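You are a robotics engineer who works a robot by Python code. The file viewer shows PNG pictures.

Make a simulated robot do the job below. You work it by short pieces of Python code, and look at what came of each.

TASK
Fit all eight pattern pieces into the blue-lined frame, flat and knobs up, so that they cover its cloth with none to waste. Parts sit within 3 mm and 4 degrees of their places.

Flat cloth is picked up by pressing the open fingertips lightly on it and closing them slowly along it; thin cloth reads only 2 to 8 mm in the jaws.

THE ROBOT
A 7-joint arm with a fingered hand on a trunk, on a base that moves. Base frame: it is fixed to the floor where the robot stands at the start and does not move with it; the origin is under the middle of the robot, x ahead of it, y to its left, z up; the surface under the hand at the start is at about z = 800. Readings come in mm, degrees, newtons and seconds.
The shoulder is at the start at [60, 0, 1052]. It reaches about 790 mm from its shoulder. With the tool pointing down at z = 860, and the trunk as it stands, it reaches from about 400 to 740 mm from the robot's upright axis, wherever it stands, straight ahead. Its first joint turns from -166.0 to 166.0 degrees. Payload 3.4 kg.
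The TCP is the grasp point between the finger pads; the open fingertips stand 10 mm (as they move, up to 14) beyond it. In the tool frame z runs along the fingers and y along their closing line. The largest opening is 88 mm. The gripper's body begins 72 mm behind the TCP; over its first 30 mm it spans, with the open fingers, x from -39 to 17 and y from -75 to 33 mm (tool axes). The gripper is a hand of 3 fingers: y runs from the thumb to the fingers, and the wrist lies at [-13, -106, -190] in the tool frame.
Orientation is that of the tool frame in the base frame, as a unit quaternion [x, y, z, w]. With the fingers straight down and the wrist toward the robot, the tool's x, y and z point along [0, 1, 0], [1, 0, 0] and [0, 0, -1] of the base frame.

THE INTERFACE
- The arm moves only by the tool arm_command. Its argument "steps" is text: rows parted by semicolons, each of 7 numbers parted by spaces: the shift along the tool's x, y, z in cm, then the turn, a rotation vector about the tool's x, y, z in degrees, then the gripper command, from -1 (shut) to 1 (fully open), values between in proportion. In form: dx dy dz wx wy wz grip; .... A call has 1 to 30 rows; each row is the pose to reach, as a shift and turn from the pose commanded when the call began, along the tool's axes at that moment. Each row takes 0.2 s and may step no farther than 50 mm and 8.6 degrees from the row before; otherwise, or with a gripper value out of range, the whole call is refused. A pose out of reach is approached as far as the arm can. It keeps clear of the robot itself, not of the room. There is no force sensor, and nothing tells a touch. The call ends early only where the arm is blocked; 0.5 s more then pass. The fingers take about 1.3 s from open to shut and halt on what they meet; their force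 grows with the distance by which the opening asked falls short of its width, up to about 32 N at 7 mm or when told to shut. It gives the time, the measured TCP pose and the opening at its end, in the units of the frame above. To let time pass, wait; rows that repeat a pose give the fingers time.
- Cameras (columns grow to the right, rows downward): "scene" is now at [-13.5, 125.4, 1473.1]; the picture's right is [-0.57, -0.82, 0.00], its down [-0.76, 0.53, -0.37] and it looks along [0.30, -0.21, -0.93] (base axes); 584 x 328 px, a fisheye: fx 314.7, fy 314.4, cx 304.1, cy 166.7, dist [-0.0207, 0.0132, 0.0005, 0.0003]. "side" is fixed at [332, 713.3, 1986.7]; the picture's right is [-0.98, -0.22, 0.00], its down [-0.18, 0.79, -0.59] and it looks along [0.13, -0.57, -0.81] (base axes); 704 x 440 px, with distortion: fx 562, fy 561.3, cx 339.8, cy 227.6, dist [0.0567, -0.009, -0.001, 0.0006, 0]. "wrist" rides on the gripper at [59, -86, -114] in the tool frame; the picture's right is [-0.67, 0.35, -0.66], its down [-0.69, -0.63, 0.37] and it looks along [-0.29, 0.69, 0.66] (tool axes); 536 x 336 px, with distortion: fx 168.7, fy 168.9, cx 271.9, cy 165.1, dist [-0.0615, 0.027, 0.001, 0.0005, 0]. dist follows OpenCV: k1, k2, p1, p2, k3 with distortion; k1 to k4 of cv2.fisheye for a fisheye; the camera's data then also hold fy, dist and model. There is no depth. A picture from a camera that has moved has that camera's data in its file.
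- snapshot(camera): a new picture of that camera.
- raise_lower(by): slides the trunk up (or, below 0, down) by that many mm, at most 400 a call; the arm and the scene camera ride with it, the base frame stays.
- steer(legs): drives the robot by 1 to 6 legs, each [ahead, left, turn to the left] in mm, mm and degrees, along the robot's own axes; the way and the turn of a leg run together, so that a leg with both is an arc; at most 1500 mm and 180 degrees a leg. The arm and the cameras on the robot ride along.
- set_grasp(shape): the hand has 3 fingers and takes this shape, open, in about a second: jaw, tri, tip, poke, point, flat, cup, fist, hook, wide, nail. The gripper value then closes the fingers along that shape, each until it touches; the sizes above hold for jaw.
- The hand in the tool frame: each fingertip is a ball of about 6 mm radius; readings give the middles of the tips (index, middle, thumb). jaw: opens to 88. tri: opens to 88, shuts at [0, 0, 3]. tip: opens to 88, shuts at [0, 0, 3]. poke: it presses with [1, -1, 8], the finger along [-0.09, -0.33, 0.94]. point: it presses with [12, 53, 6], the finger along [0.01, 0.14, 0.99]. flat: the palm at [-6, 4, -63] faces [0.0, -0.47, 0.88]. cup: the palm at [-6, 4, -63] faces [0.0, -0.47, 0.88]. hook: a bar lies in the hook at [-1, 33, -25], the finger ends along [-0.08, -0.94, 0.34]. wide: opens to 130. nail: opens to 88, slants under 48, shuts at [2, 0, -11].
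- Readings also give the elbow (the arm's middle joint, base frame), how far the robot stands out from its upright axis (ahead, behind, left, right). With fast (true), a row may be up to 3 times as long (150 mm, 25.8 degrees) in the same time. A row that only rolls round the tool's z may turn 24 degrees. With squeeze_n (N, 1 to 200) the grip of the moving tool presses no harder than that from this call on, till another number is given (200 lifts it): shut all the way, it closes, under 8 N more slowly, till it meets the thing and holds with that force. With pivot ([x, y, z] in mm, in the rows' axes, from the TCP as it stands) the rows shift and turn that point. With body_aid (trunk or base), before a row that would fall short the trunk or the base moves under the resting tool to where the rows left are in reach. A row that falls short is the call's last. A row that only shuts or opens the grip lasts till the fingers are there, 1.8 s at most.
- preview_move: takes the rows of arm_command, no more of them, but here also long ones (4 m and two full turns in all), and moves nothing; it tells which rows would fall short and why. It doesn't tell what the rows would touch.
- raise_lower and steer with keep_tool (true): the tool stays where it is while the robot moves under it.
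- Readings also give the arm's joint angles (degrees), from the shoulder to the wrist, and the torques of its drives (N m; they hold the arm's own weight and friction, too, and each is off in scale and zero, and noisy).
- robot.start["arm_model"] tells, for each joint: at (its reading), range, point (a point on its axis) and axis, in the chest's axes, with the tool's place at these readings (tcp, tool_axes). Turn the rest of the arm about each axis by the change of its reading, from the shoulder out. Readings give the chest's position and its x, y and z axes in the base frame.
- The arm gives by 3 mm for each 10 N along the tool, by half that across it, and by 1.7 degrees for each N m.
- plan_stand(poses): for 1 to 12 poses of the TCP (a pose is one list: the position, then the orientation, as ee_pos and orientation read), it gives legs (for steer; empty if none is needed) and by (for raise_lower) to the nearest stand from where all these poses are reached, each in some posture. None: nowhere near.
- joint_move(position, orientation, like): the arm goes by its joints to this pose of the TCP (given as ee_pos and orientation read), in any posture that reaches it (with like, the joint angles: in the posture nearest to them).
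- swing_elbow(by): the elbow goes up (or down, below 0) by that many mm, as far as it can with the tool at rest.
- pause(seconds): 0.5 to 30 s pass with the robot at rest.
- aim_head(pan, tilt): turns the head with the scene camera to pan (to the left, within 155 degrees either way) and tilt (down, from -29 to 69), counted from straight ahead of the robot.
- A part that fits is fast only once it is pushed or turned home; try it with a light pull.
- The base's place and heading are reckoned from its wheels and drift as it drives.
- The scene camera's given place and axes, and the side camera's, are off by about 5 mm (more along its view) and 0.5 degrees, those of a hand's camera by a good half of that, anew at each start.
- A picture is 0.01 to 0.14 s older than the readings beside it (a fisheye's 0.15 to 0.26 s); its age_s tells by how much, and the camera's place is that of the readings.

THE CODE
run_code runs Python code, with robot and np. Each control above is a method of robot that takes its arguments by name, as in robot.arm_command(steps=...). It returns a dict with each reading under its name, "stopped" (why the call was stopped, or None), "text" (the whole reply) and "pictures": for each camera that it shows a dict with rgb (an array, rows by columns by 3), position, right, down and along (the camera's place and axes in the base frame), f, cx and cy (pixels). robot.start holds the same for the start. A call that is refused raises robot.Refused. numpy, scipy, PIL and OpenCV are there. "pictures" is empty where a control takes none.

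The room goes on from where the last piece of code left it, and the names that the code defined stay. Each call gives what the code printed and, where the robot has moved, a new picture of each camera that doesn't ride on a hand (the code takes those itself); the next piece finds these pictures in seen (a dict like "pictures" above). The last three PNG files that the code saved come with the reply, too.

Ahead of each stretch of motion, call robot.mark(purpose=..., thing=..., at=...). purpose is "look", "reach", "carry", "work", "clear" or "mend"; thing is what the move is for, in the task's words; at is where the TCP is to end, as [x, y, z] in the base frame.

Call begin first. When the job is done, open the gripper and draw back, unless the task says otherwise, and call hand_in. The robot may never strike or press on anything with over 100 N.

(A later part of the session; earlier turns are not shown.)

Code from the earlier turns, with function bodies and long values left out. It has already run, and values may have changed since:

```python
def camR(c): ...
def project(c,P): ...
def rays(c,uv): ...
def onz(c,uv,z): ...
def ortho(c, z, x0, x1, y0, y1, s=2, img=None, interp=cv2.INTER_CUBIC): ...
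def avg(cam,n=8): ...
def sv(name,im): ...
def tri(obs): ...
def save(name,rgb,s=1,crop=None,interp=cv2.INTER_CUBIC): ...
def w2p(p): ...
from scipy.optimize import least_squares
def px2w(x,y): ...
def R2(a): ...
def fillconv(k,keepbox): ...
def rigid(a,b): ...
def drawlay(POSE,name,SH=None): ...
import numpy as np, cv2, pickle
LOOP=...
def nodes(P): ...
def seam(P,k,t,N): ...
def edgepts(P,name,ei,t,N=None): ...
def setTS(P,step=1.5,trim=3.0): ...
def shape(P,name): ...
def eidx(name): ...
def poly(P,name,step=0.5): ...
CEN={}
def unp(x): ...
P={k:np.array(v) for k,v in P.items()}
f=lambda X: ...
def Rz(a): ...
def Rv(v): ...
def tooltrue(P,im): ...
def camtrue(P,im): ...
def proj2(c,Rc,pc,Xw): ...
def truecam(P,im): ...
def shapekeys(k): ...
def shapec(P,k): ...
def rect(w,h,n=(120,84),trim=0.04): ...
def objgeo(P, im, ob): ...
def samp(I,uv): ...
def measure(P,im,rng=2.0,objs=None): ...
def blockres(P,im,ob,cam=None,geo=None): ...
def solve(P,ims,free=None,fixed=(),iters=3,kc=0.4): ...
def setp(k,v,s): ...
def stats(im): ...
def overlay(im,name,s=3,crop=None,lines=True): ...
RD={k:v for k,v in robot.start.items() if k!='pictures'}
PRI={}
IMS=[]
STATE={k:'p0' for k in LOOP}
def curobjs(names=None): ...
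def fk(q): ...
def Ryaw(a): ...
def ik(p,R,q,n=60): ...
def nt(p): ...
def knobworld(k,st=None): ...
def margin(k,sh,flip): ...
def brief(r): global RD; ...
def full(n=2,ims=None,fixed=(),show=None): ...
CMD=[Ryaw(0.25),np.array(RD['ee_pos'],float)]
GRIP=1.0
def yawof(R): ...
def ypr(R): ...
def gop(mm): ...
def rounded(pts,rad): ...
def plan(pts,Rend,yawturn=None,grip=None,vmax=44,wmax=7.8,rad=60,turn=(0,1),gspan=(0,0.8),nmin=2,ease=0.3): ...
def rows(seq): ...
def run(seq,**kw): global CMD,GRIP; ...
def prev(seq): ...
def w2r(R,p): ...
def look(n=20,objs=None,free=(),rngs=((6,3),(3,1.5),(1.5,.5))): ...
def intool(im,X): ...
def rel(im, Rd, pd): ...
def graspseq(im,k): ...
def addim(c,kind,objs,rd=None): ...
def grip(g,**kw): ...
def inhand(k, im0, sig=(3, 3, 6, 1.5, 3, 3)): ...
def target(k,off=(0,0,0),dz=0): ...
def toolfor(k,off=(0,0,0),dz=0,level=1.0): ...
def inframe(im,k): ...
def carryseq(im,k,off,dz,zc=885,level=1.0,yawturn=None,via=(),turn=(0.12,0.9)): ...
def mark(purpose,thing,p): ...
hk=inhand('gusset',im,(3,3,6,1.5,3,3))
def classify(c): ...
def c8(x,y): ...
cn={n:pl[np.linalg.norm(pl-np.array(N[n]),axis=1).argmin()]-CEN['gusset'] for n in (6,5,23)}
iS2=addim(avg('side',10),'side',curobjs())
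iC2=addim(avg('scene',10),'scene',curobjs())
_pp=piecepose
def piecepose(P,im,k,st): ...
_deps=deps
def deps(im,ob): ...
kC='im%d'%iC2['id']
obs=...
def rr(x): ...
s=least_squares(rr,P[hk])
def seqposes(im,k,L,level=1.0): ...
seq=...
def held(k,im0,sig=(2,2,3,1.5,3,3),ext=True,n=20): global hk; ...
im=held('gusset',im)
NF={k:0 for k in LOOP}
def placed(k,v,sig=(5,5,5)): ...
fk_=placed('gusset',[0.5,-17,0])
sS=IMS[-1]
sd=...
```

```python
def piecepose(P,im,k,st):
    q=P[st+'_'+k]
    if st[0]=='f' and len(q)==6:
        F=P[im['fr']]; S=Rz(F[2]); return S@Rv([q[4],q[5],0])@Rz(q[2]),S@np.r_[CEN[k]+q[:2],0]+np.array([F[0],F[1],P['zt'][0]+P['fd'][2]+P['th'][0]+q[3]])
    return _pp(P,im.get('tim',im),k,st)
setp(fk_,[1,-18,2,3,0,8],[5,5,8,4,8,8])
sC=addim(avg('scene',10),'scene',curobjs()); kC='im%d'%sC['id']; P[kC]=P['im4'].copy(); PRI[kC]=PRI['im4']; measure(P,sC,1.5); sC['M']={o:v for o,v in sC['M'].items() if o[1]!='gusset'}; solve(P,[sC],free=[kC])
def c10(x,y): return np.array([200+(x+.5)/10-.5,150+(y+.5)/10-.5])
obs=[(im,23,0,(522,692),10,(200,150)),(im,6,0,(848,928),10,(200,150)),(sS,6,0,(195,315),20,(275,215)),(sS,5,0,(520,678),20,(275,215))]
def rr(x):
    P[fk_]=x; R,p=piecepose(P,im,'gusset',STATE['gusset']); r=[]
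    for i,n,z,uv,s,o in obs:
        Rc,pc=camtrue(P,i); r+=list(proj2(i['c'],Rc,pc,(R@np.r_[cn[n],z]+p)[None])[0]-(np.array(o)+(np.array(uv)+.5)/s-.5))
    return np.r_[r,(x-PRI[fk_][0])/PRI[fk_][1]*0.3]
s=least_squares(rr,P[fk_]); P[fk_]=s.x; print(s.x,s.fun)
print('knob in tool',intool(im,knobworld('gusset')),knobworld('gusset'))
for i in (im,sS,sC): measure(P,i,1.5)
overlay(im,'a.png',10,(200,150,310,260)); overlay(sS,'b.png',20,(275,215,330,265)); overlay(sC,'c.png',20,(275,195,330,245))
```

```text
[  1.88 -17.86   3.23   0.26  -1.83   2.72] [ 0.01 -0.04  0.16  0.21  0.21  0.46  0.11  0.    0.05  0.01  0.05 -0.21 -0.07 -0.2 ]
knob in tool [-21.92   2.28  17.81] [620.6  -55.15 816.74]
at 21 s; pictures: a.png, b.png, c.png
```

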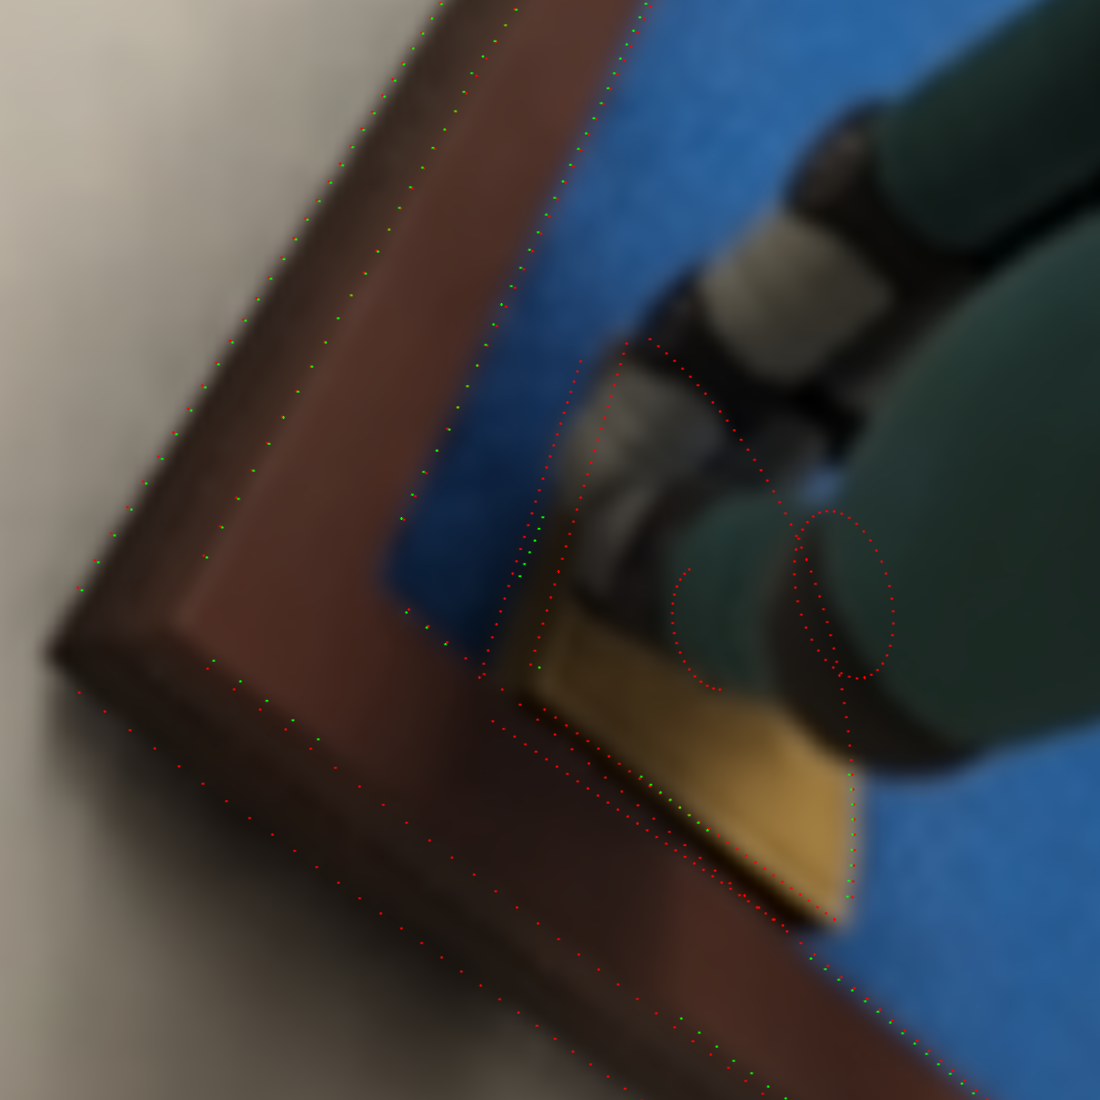

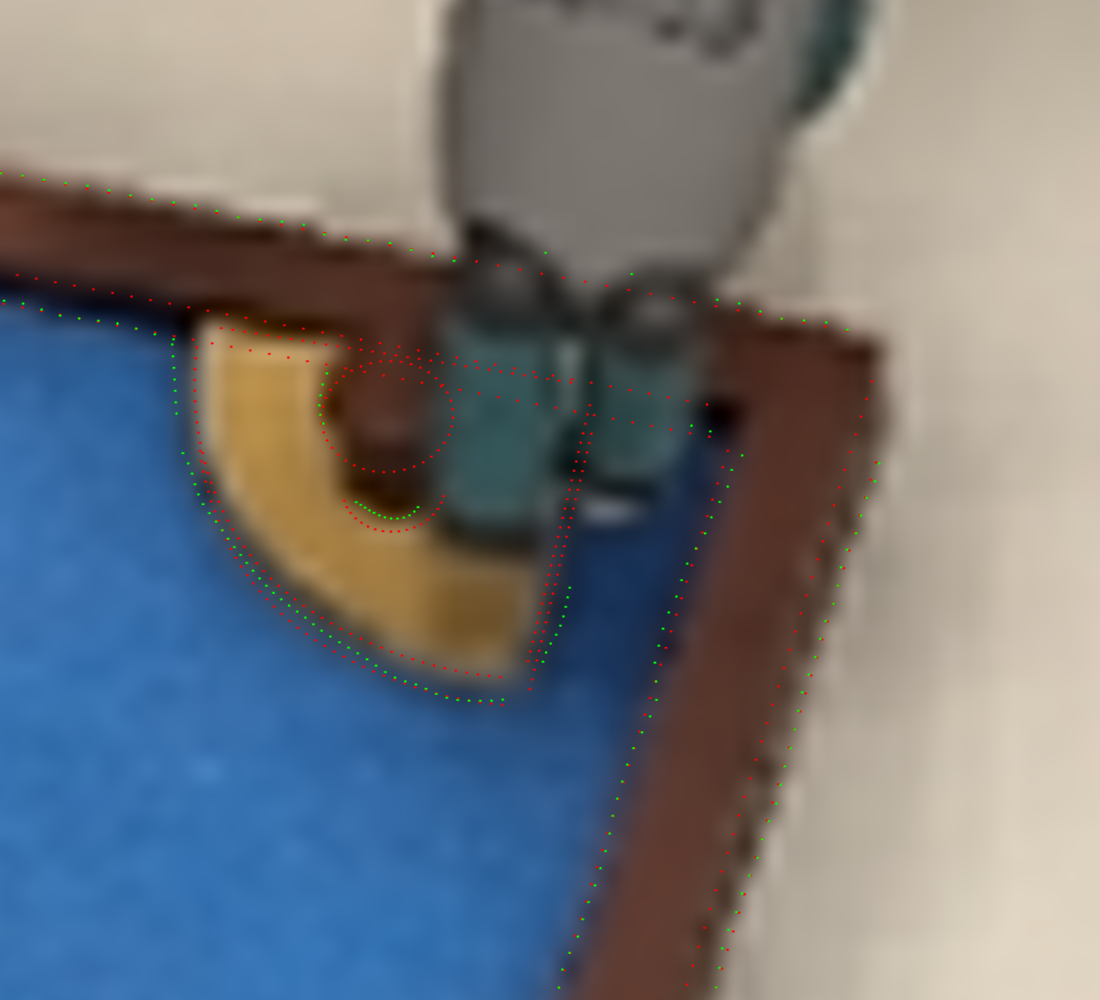

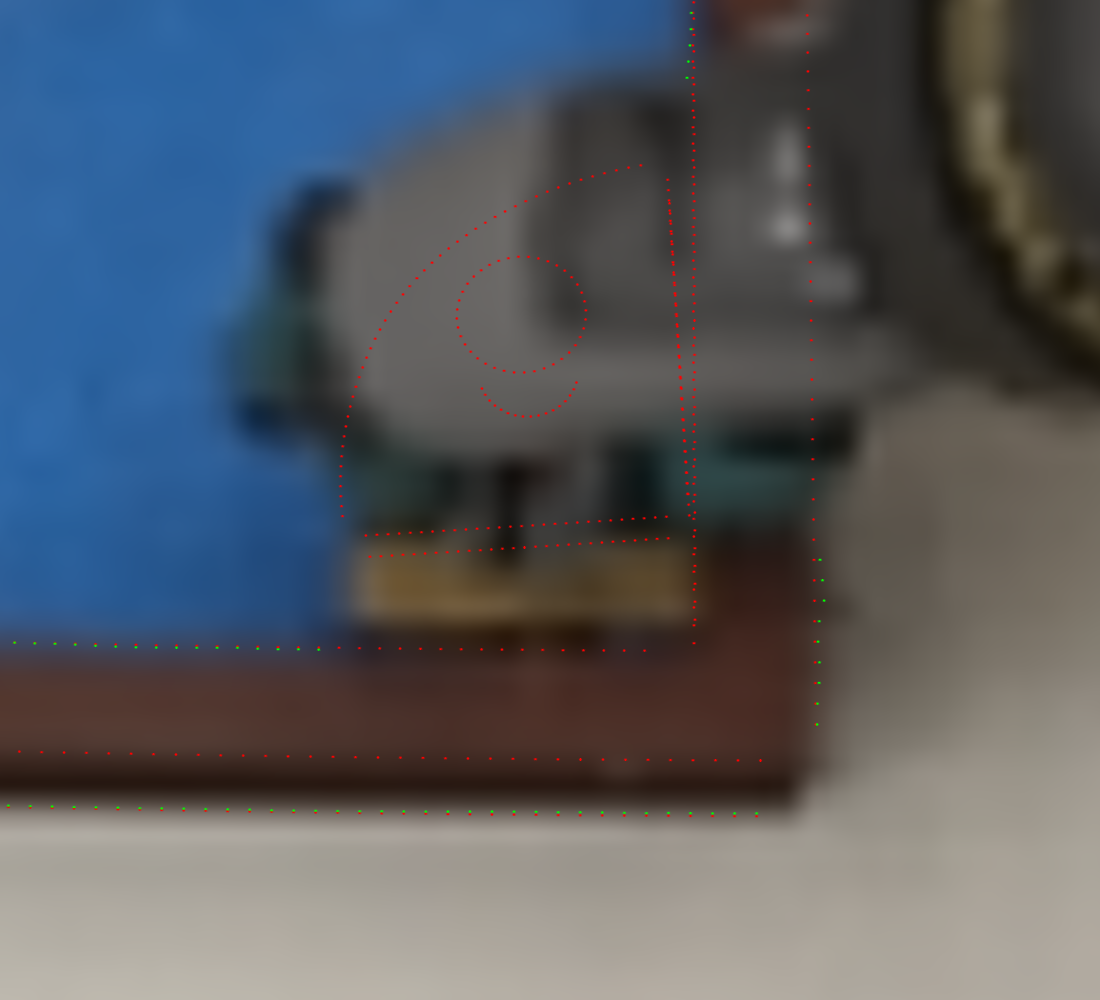

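```python
setp(fk_,[1.9,-18,3.5],[5,5,5])
sC['objs']=[o for o in sC['objs'] if o[1]!='gusset']; sC['M']={o:v for o,v in sC['M'].items() if o[1]!='gusset'}
for i in (im,sS):
    i['objs']=[o for o in i['objs'] if o[1]!='gusset']; i['M']={o:v for o,v in i['M'].items() if o[1]!='gusset'}
GOFF=np.array([-1.0,0,14.0])
Rd=Ryaw(75); R,p=rel(im,Rd,knobworld('gusset')-Rd@GOFF+[0,0,20])
mark('mend','small corner pattern piece',p-[0,0,20])
seq=plan([CMD[1]+[-1,0,24],p],R,grip=gop(34),vmax=14,rad=15,turn=(0.1,1),gspan=(0.25,0.9)); print(len(seq)); run(seq)
im=look(free=[fk_]); print(P[fk_],'knob in tool',intool(im,knobworld('gusset')))
overlay(im,'a.png',8,(180,130,340,270))
```

```text
5
t 22.7 stopped None pos [622.1, -53.6, 851.7] ypr [74.83 -0.42 -0.52] gap 32.8 q [17.4, 34.8, 28.5, 126.1, -112.6, -20.5, 46.3] chest [235.5, -216.0, 1106.2] base [234.7, -220.9, 0.1]
   meas-cmd [ 1.92 -1.91  0.68] [-0.   -0.32  0.13] tips [[4.7, 22.6, 4.0], [-8.8, 22.6, 3.7], [-0.4, -23.6, 2.1]]
img 16 corr [ 0.29  0.95 -0.01 -0.15  0.1  -0.18] {'fo.None': (263, 0.02, 0.15), 'fi.None': (324, 0.18, 0.28), 'pc.front': (210, -0.09, 0.38), 'pc.sleeve': (100, 0.08, 0.15), 'pc.gusset': (79, -0.02, 0.15), 'kn.gusset': (5, -0.03, 0.14), 'pc.yoke': (56, -0.06, 0.4)}
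[  2.42 -19.44   2.63] knob in tool [-0.54 -0.39 33.33]
at 23 s; pictures: scene, side, a.png
```

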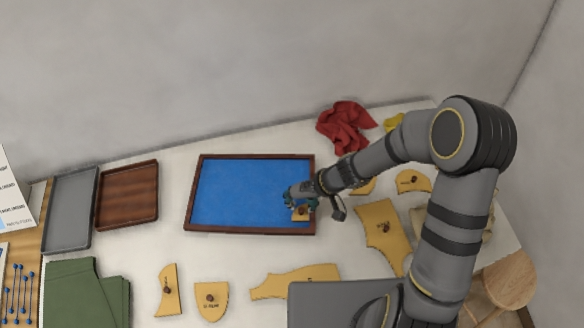

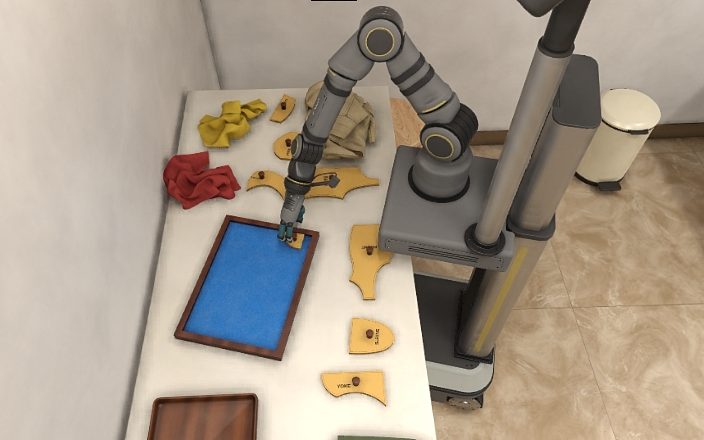

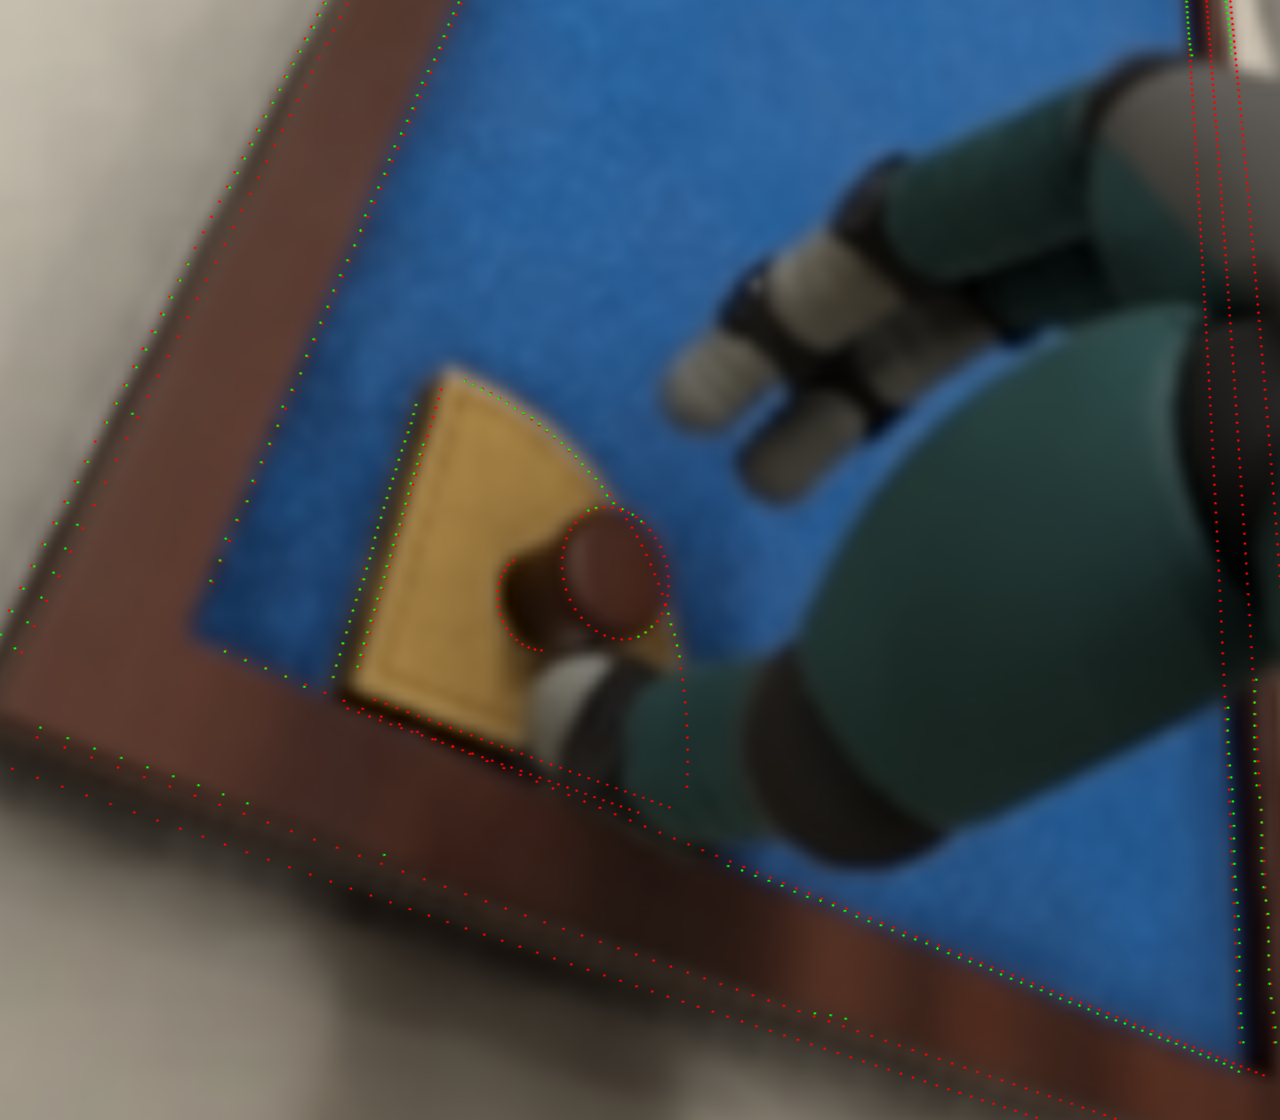

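```python
def tipcircle():
    T=np.array(RD['fingertips'])[:,:2]; A=2*(T[1:]-T[0]); b=(T[1:]**2).sum(1)-(T[0]**2).sum(); c=np.linalg.solve(A,b); return c,np.linalg.norm(T[0]-c)
def graspseq(im,k,yaw=None):
    R,p=tooltrue(P,im); Rd=Ryaw(yawof(R) if yaw is None else yaw); pd=knobworld(k)-Rd@GOFF; Rc,pc=rel(im,Rd,pd)
    s=plan([pc+[0,0,10],pc],Rc,vmax=11,rad=6,turn=(0,0.7)); return s+[(Rc,pc,-1)]
seq=graspseq(im,'gusset'); print([s[1] for s in seq]); run(seq,squeeze_n=5); print(tipcircle())
hk=inhand('gusset',im); P[hk][3]=14; PRI[hk][0][3]=14
im=look(free=[hk]); print(P[hk],inframe(im,'gusset'),'knob in tool',intool(im,(lambda R,p:R@np.r_[P['kn_gusset']-CEN['gusset'],0]+p)(*piecepose(P,im,'gusset',STATE['gusset']))))
overlay(im,'a.png',10,(200,150,310,260))
```

```text
[array([619.89, -51.85, 841.33]), array([619.84, -51.88, 831.69]), array([619.84, -51.88, 831.69])]
t 25.1 stopped None pos [620.8, -53.7, 831.4] ypr [74.94 -0.11  0.02] gap 7.2 q [18.2, 39.5, 29.0, 124.8, -110.5, -18.3, 41.9] chest [235.5, -216.0, 1106.2] base [234.7, -220.9, 0.1]
   meas-cmd [ 0.96 -1.82 -0.29] [-0.03 -0.06  0.25] tips [[5.2, 5.5, 2.1], [-8.9, 9.6, 4.3], [-0.1, -12.3, 1.7]]
(array([-4.43, -1.32]), np.float64(11.80119632352523))
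img 17 corr [ 0.44  1.67 -0.38 -0.02  0.2  -0.19] {'fo.None': (195, 0.03, 0.22), 'fi.None': (317, 0.16, 0.28), 'pc.front': (201, 0.04, 0.6), 'pc.sleeve': (11, 0.08, 0.12), 'pc.gusset': (86, -0.01, 0.09), 'pc.yoke': (12, -0.07, 0.31)}
[ -0.43   0.32 -75.32  13.57   1.37   0.22] [  0.48 -21.4   -0.26   0.33   0.29   1.3 ] knob in tool [-3.81 -1.61 13.53]
at 25 s; pictures: scene, side, a.png
```

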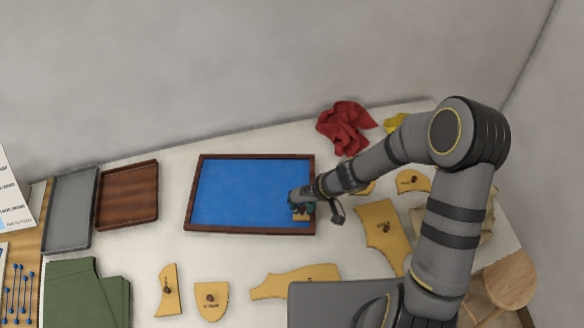

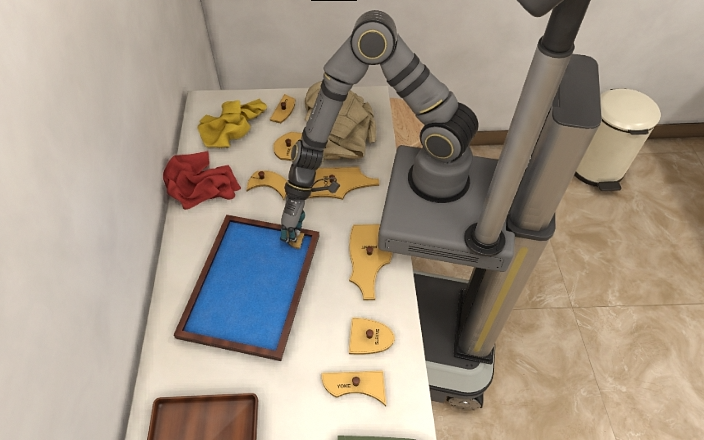

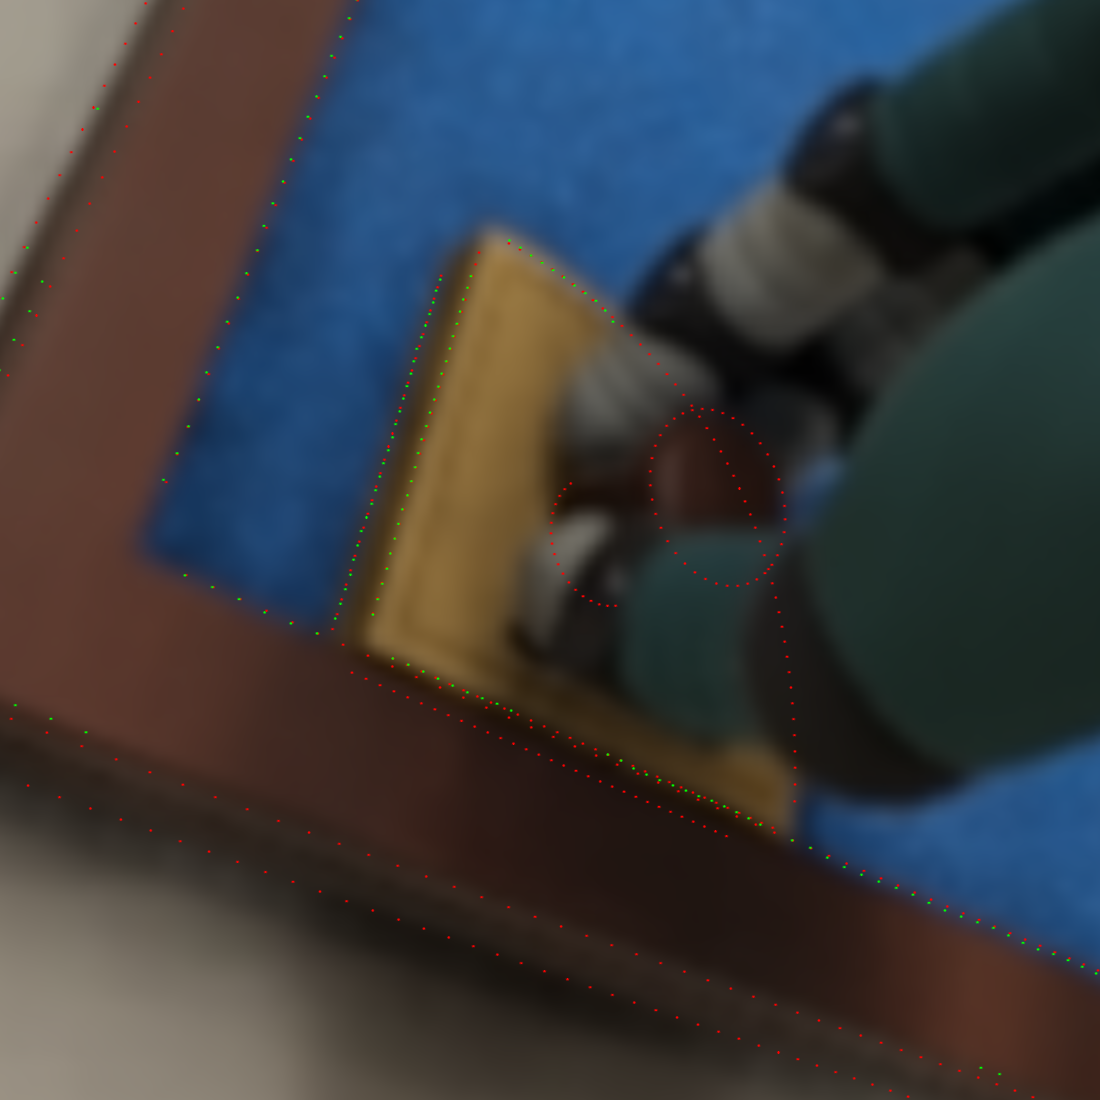

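```python
cur=inframe(im,'gusset')
def shifted(im,k,off,dz,cur=None):
    # pose that moves the held piece level to (off,dz) without tilting the tool
    cur=inframe(im,k) if cur is None else cur
    R,p=tooltrue(P,im); Rp,pp=piecepose(P,im,k,STATE[k]); _,pt=target(k,off,dz); D=Rz(off[2]-cur[2])
    return rel(im,D@R,pt+D@(p-pp))
L=[((0.9,-18,0),0.6),((0.9,-11,0),0.7),((0.8,-5,0),0.7),((0.5,-1.8,0),0.6),((0.2,-0.4,0),0.4)]
seq=[shifted(im,'gusset',o,dz)+(-1,) for o,dz in L]
mark('carry','small corner pattern piece',seq[-1][1]); run(seq); print(tipcircle())
im=held('gusset',im,sig=(2,2,3,.7,2,2),ext=False)
overlay(im,'a.png',10,(200,150,310,260)); save('b.png',im['rgb']*1.6,10,(200,150,310,260))
```

```text
t 26.7 stopped None pos [599.8, -52.6, 830.1] ypr [74.94 -0.11  0.02] gap 6.2 q [22.7, 39.1, 33.6, 129.7, -104.2, -15.3, 34.0] chest [235.5, -216.0, 1106.2] base [234.7, -220.9, 0.1]
   meas-cmd [ 0.96 -0.52 -1.66] [-0.03 -0.06 -0.01] tips [[4.6, 5.4, 3.0], [-10.2, 9.0, 2.6], [0.6, -11.3, 1.9]]
(array([-4.84, -1.17]), np.float64(11.497135962310571))
img 18 corr [ 0.44  0.06 -0.53 -0.16  0.22 -0.1 ] {'fo.None': (204, 0.04, 0.16), 'fi.None': (278, 0.19, 0.31), 'pc.front': (216, -0.05, 0.17), 'pc.sleeve': (88, 0.38, 0.56), 'pc.gusset': (62, -0.0, 0.07), 'pc.yoke': (61, -0.04, 0.4)}
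held [ -1.3   -0.04 -75.08  13.52   0.94   0.37] in frame [ 0.34 -0.91  0.07 -0.03  0.02  0.91]
at 27 s; pictures: scene, side, a.png, b.png
```

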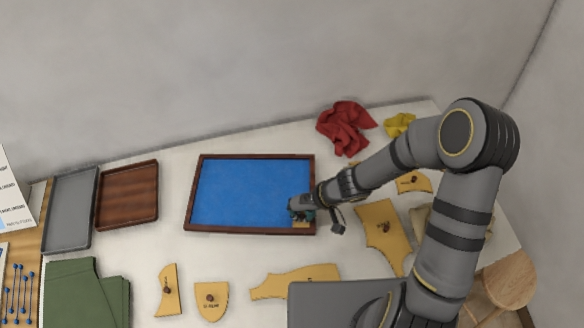

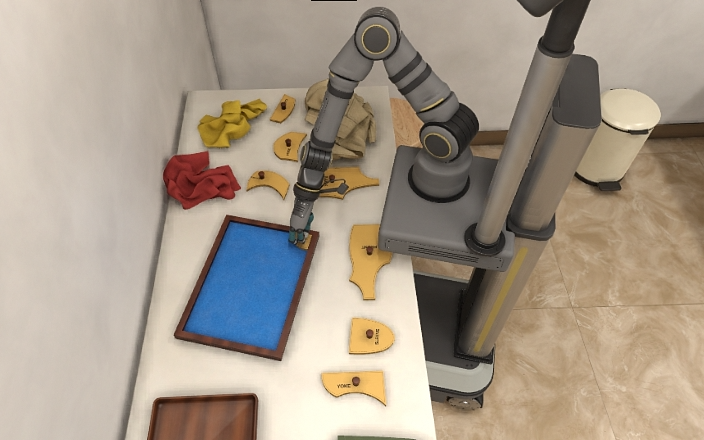

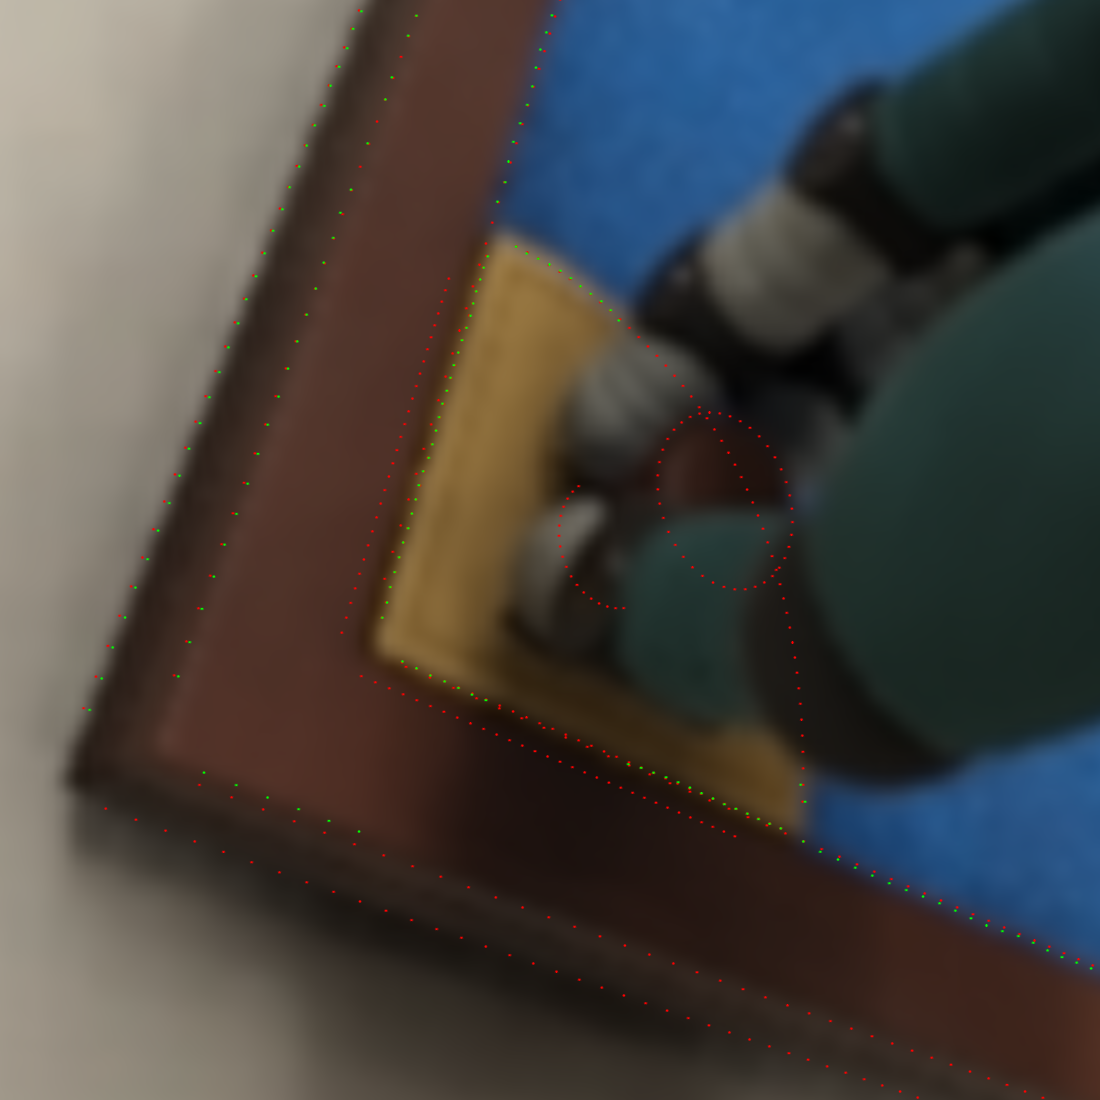

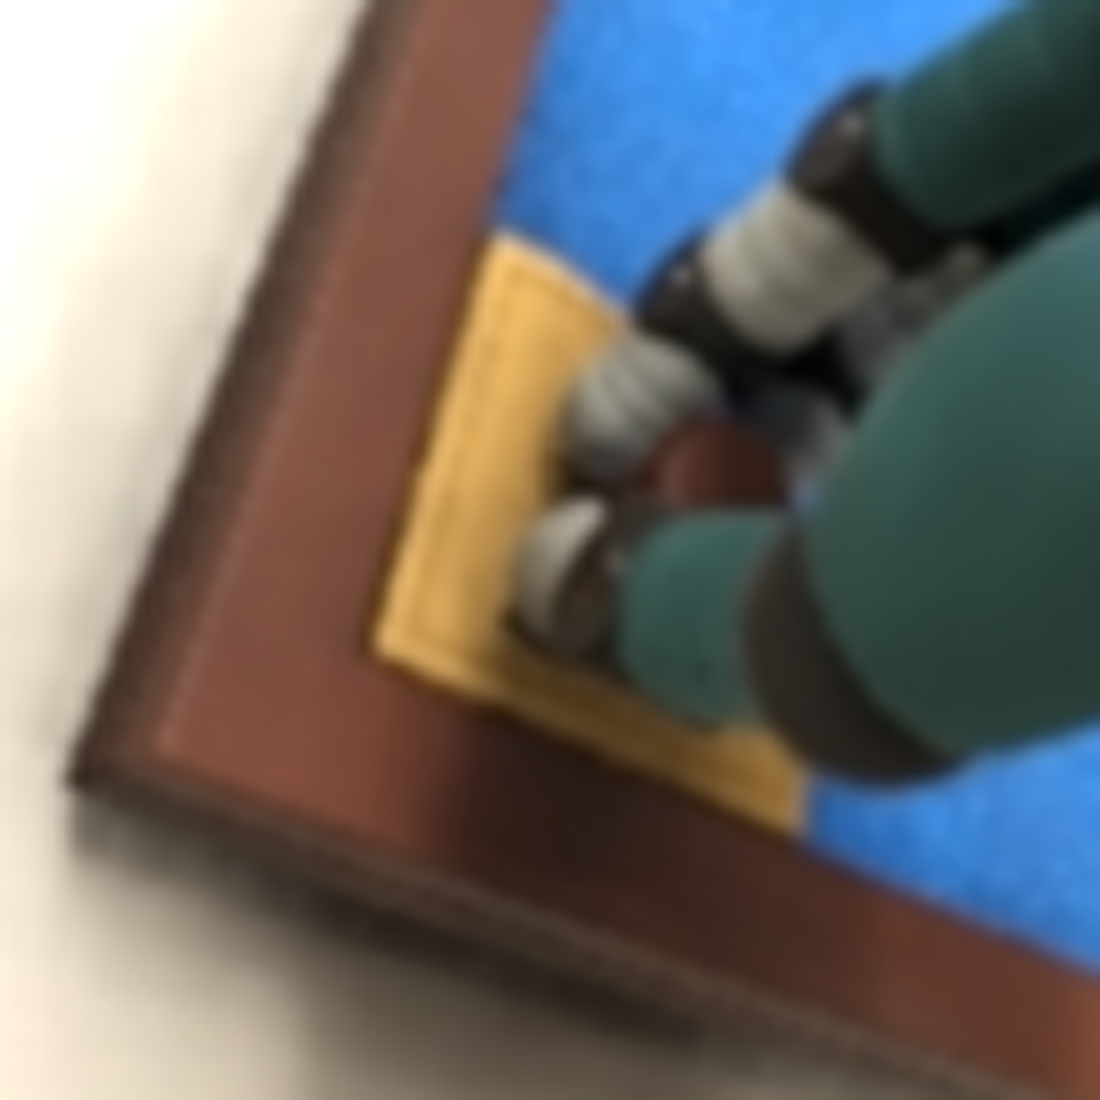

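```python
cur=inframe(im,'gusset')
mark('clear','small corner pattern piece',CMD[1]+[0,0,35])
p=CMD[1]+[-0.3,0,0]
run([(CMD[0],p,gop(30))])
fk_=placed('gusset',cur[:3],(1.5,1.5,2))
GOFF=np.array([0.5,0,14.0])
def reachseq(im,k,yaw,zc=872,h=22,op=34,yawturn=None,via=()):
    Rd=Ryaw(yaw); R,p=rel(im,Rd,knobworld(k)-Rd@GOFF+[0,0,h]); a=CMD[1].copy(); a[2]=zc; b=p.copy(); b[2]=zc
    return plan([a]+list(via)+[b,p],R,grip=gop(op),rad=32,turn=(0.1,0.9),gspan=(0.2,0.7),yawturn=yawturn)
seq=reachseq(im,'back',62); prev(seq)
mark('reach','BACK pattern piece',seq[-1][1]-[0,0,22]); run(seq)
im=look(); sS=addim(avg('side',8),'side',curobjs())
for j in range(3): measure(P,sS,1.5); solve(P,[sS],free=[fk_])
print('gusset',P[fk_],'knob in tool',intool(im,knobworld('back')))
overlay(im,'a.png',3); overlay(sS,'b.png',20,(275,215,330,265))
```

```text
t 28.1 stopped None pos [599.4, -52.3, 829.8] ypr [74.94 -0.11  0.02] gap 29.5 q [22.8, 39.2, 33.7, 129.8, -104.0, -15.1, 33.9] chest [235.5, -216.0, 1106.2] base [234.7, -220.9, 0.1]
   meas-cmd [ 0.86 -0.22 -1.96] [-0.03 -0.06 -0.01] tips [[5.3, 20.6, 3.0], [-9.5, 21.4, 2.2], [-0.1, -21.5, 3.0]]
9 every row is in reach
fingertips at the last pose, as now bent (base frame): [[581.0, -253.0, 839.0], [594.0, -259.0, 839.0], [566.0, -293.0, 839.0]]
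t 30.6 stopped None pos [577.0, -273.2, 843.7] ypr [62.12 -0.03 -0.11] gap 32.4 q [45.7, 29.8, 13.0, 132.1, -123.5, -37.3, 32.6] chest [234.0, -217.1, 1104.1] base [234.7, -220.9, 0.1]
   meas-cmd [ 2.49 -1.25  0.37] [-0.05 -0.02  0.14] tips [[4.4, 22.3, 2.9], [-9.0, 22.6, 3.8], [-0.2, -23.2, 3.5]]
img 19 corr [ 0.41 -0.03 -0.63 -0.    0.03 -0.26] {'fo.None': (285, -0.04, 0.18), 'fi.None': (268, 0.07, 0.13), 'pc.back': (211, 0.06, 0.55), 'kn.back': (17, 0.61, 0.94), 'pc.front': (208, 0.23, 0.44), 'pc.gusset': (63, 0.14, 0.21), 'pc.facing': (27, -0.58, 0.85), 'pc.hood': (184, 0.09, 0.23), 'kn.hood': (7, 0.82, 1.52)}
gusset [-1.03 -1.58  1.77] knob in tool [ 1.52  0.07 37.11]
at 31 s; pictures: scene, side, a.png, b.png
```

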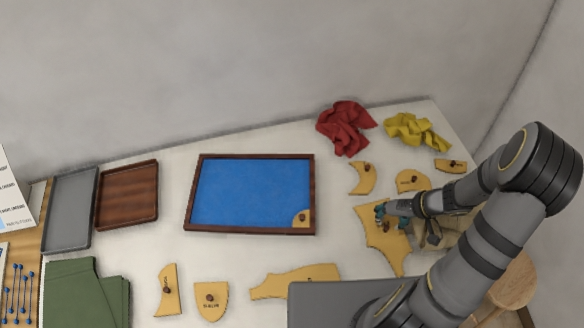

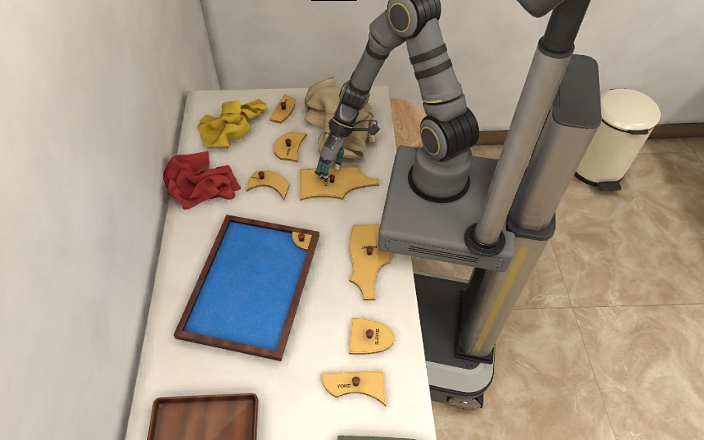

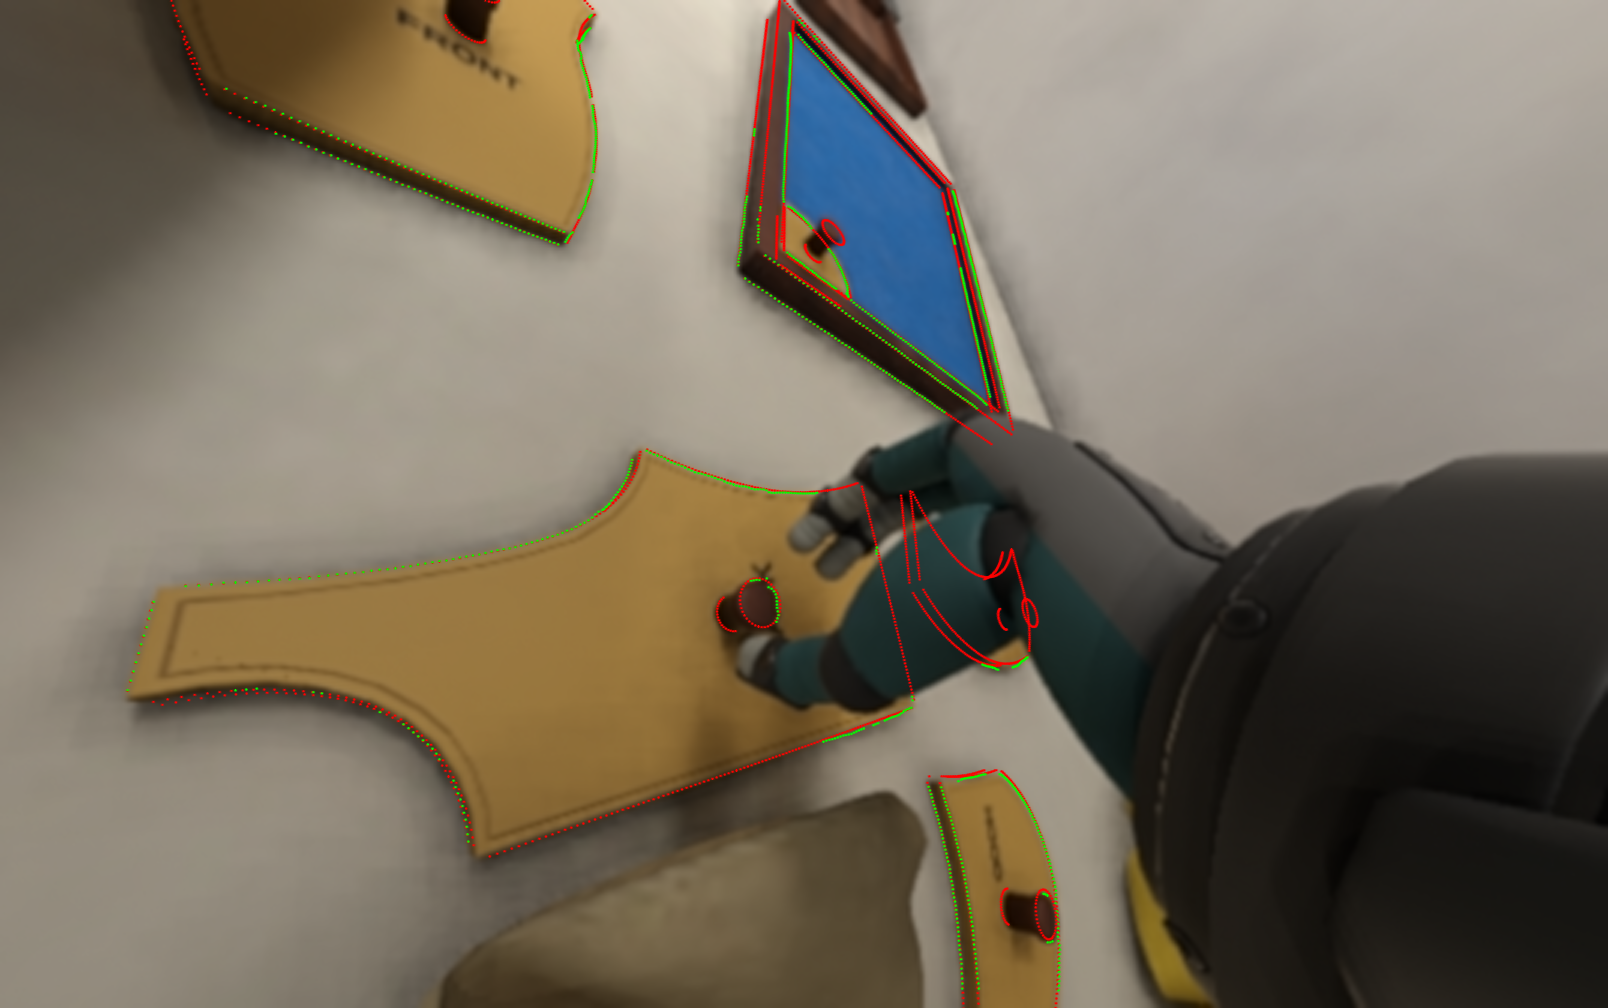

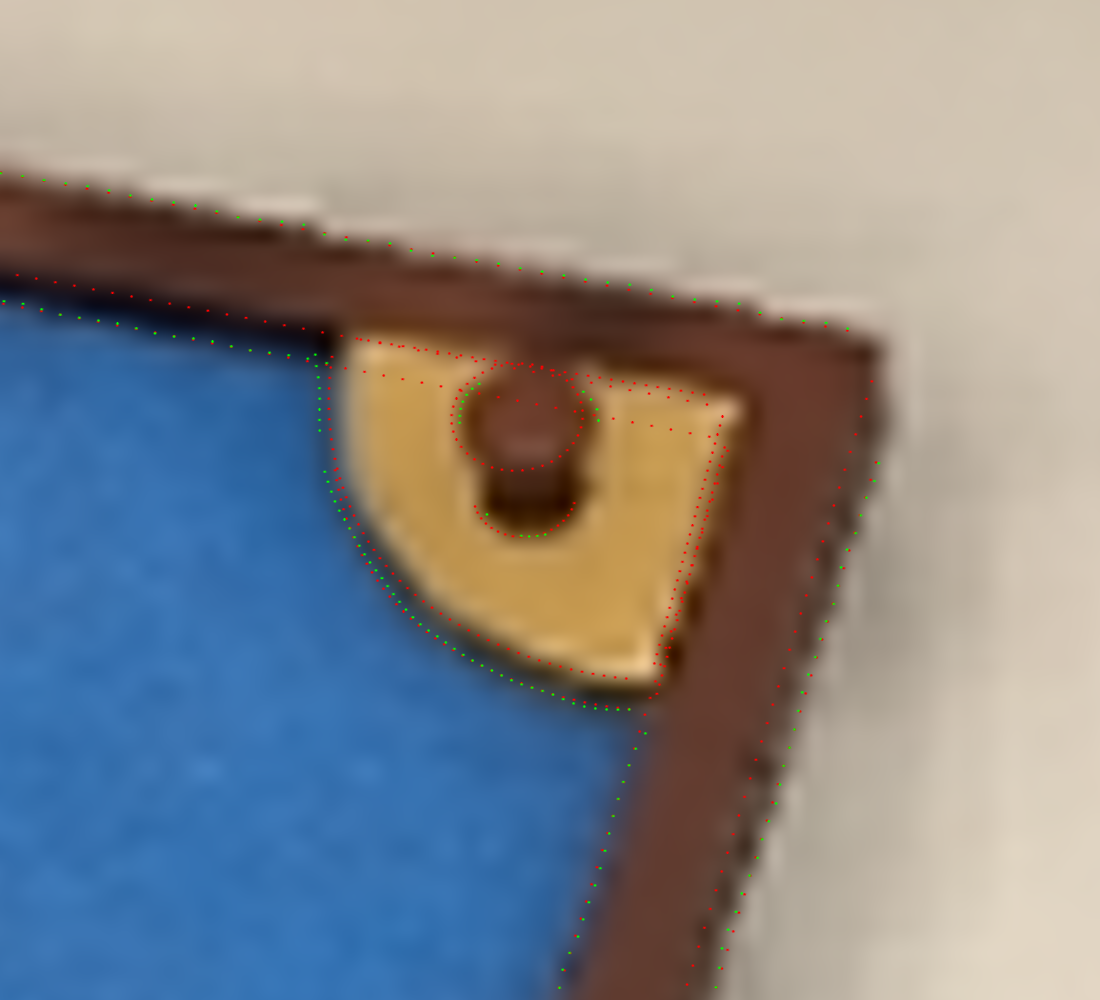

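```python
def profile(im,ob,sel,useB,rng=8):
    Rc,pc=camtrue(P,im); T,B,N=objgeo(P,im,ob); X=(B if useB else T)[sel]; N=N[sel]; c=im['c']
    p=proj2(c,Rc,pc,X); t=proj2(c,Rc,pc,X+0.1*np.cross([0,0,1.],N))-p; t/=np.linalg.norm(t,axis=1)[:,None]; n=np.c_[t[:,1],-t[:,0]]
    d=proj2(c,Rc,pc,X+0.1*N)-p; n*=np.sign((n*d).sum(1))[:,None]; s=np.arange(-rng,rng+.01,.5)
    print(ob,'px/mm',((n*d).sum(1)/.1).mean().round(2),'wall px',((proj2(c,Rc,pc,B[sel])-proj2(c,Rc,pc,T[sel]))*n).sum(1).mean().round(2),'at',p.mean(0))
    return s,samp(im['I'],p[:,None]+s[None,:,None]*n[:,None]).mean(0)
def plotp(L,name):
    I=np.full((330*((len(L)+2)//3),1560,3),255,np.uint8)
    for i,(s,pr) in enumerate(L):
        ox,oy=(i%3)*520+260,(i//3)*330+310
        for v in range(-8,9): cv2.line(I,(ox+v*30,oy),(ox+v*30,oy-290),(120,120,120) if v==0 else (225,225,225),1)
        for j,c in enumerate([(255,0,0),(0,160,0),(0,0,255)]): cv2.polylines(I,[(np.c_[ox+s*30,oy-pr[:,j]*1.4]*16).astype(np.int32)],False,c,1,cv2.LINE_AA,4)
    sv(name,I)
eb=eidx('back'); ef=eidx('front'); eg=eidx('gusset')
L=[profile(im,('pc','back','p0'),np.where(eb==2)[0][-30:-5],False),profile(im,('pc','back','p0'),np.where(eb==3)[0],False),profile(im,('pc','front','p0'),np.where(ef==0)[0][25:45],True),
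profile(IMS[16],('fi',None,None),np.arange(300,318),False),profile(IMS[16],('fi',None,None),np.arange(350,365),False),profile(IMS[16],('pc','gusset','f0'),np.where(eg==0)[0][-14:-2],False),
profile(IMS[16],('pc','gusset','f0'),np.where(eg==1)[0][3:-3],True),profile(IMS[16],('fi',None,None),np.arange(5,25),True),profile(IMS[16],('fo',None,None),np.arange(300,318),True)]
plotp(L,'a.png')
```

```text
('pc', 'back', 'p0') px/mm 1.37 wall px -2.37 at [119.02 190.  ]
('pc', 'back', 'p0') px/mm 3.23 wall px -3.59 at [ 46.37 214.75]
('pc', 'front', 'p0') px/mm 0.65 wall px 5.04 at [154.18  69.01]
('fi', None, None) px/mm 0.96 wall px -1.9 at [220.   169.44]
('fi', None, None) px/mm 0.91 wall px -2.01 at [275.61 239.14]
('pc', 'gusset', 'f0') px/mm 0.75 wall px -3.39 at [245.35 181.72]
('pc', 'gusset', 'f0') px/mm 0.91 wall px 2.65 at [226.5  196.36]
('fi', None, None) px/mm 0.32 wall px 3.92 at [333.46 235.41]
('fo', None, None) px/mm 1.02 wall px 3.21 at [195.37 177.02]
at 31 s; pictures: a.png
```

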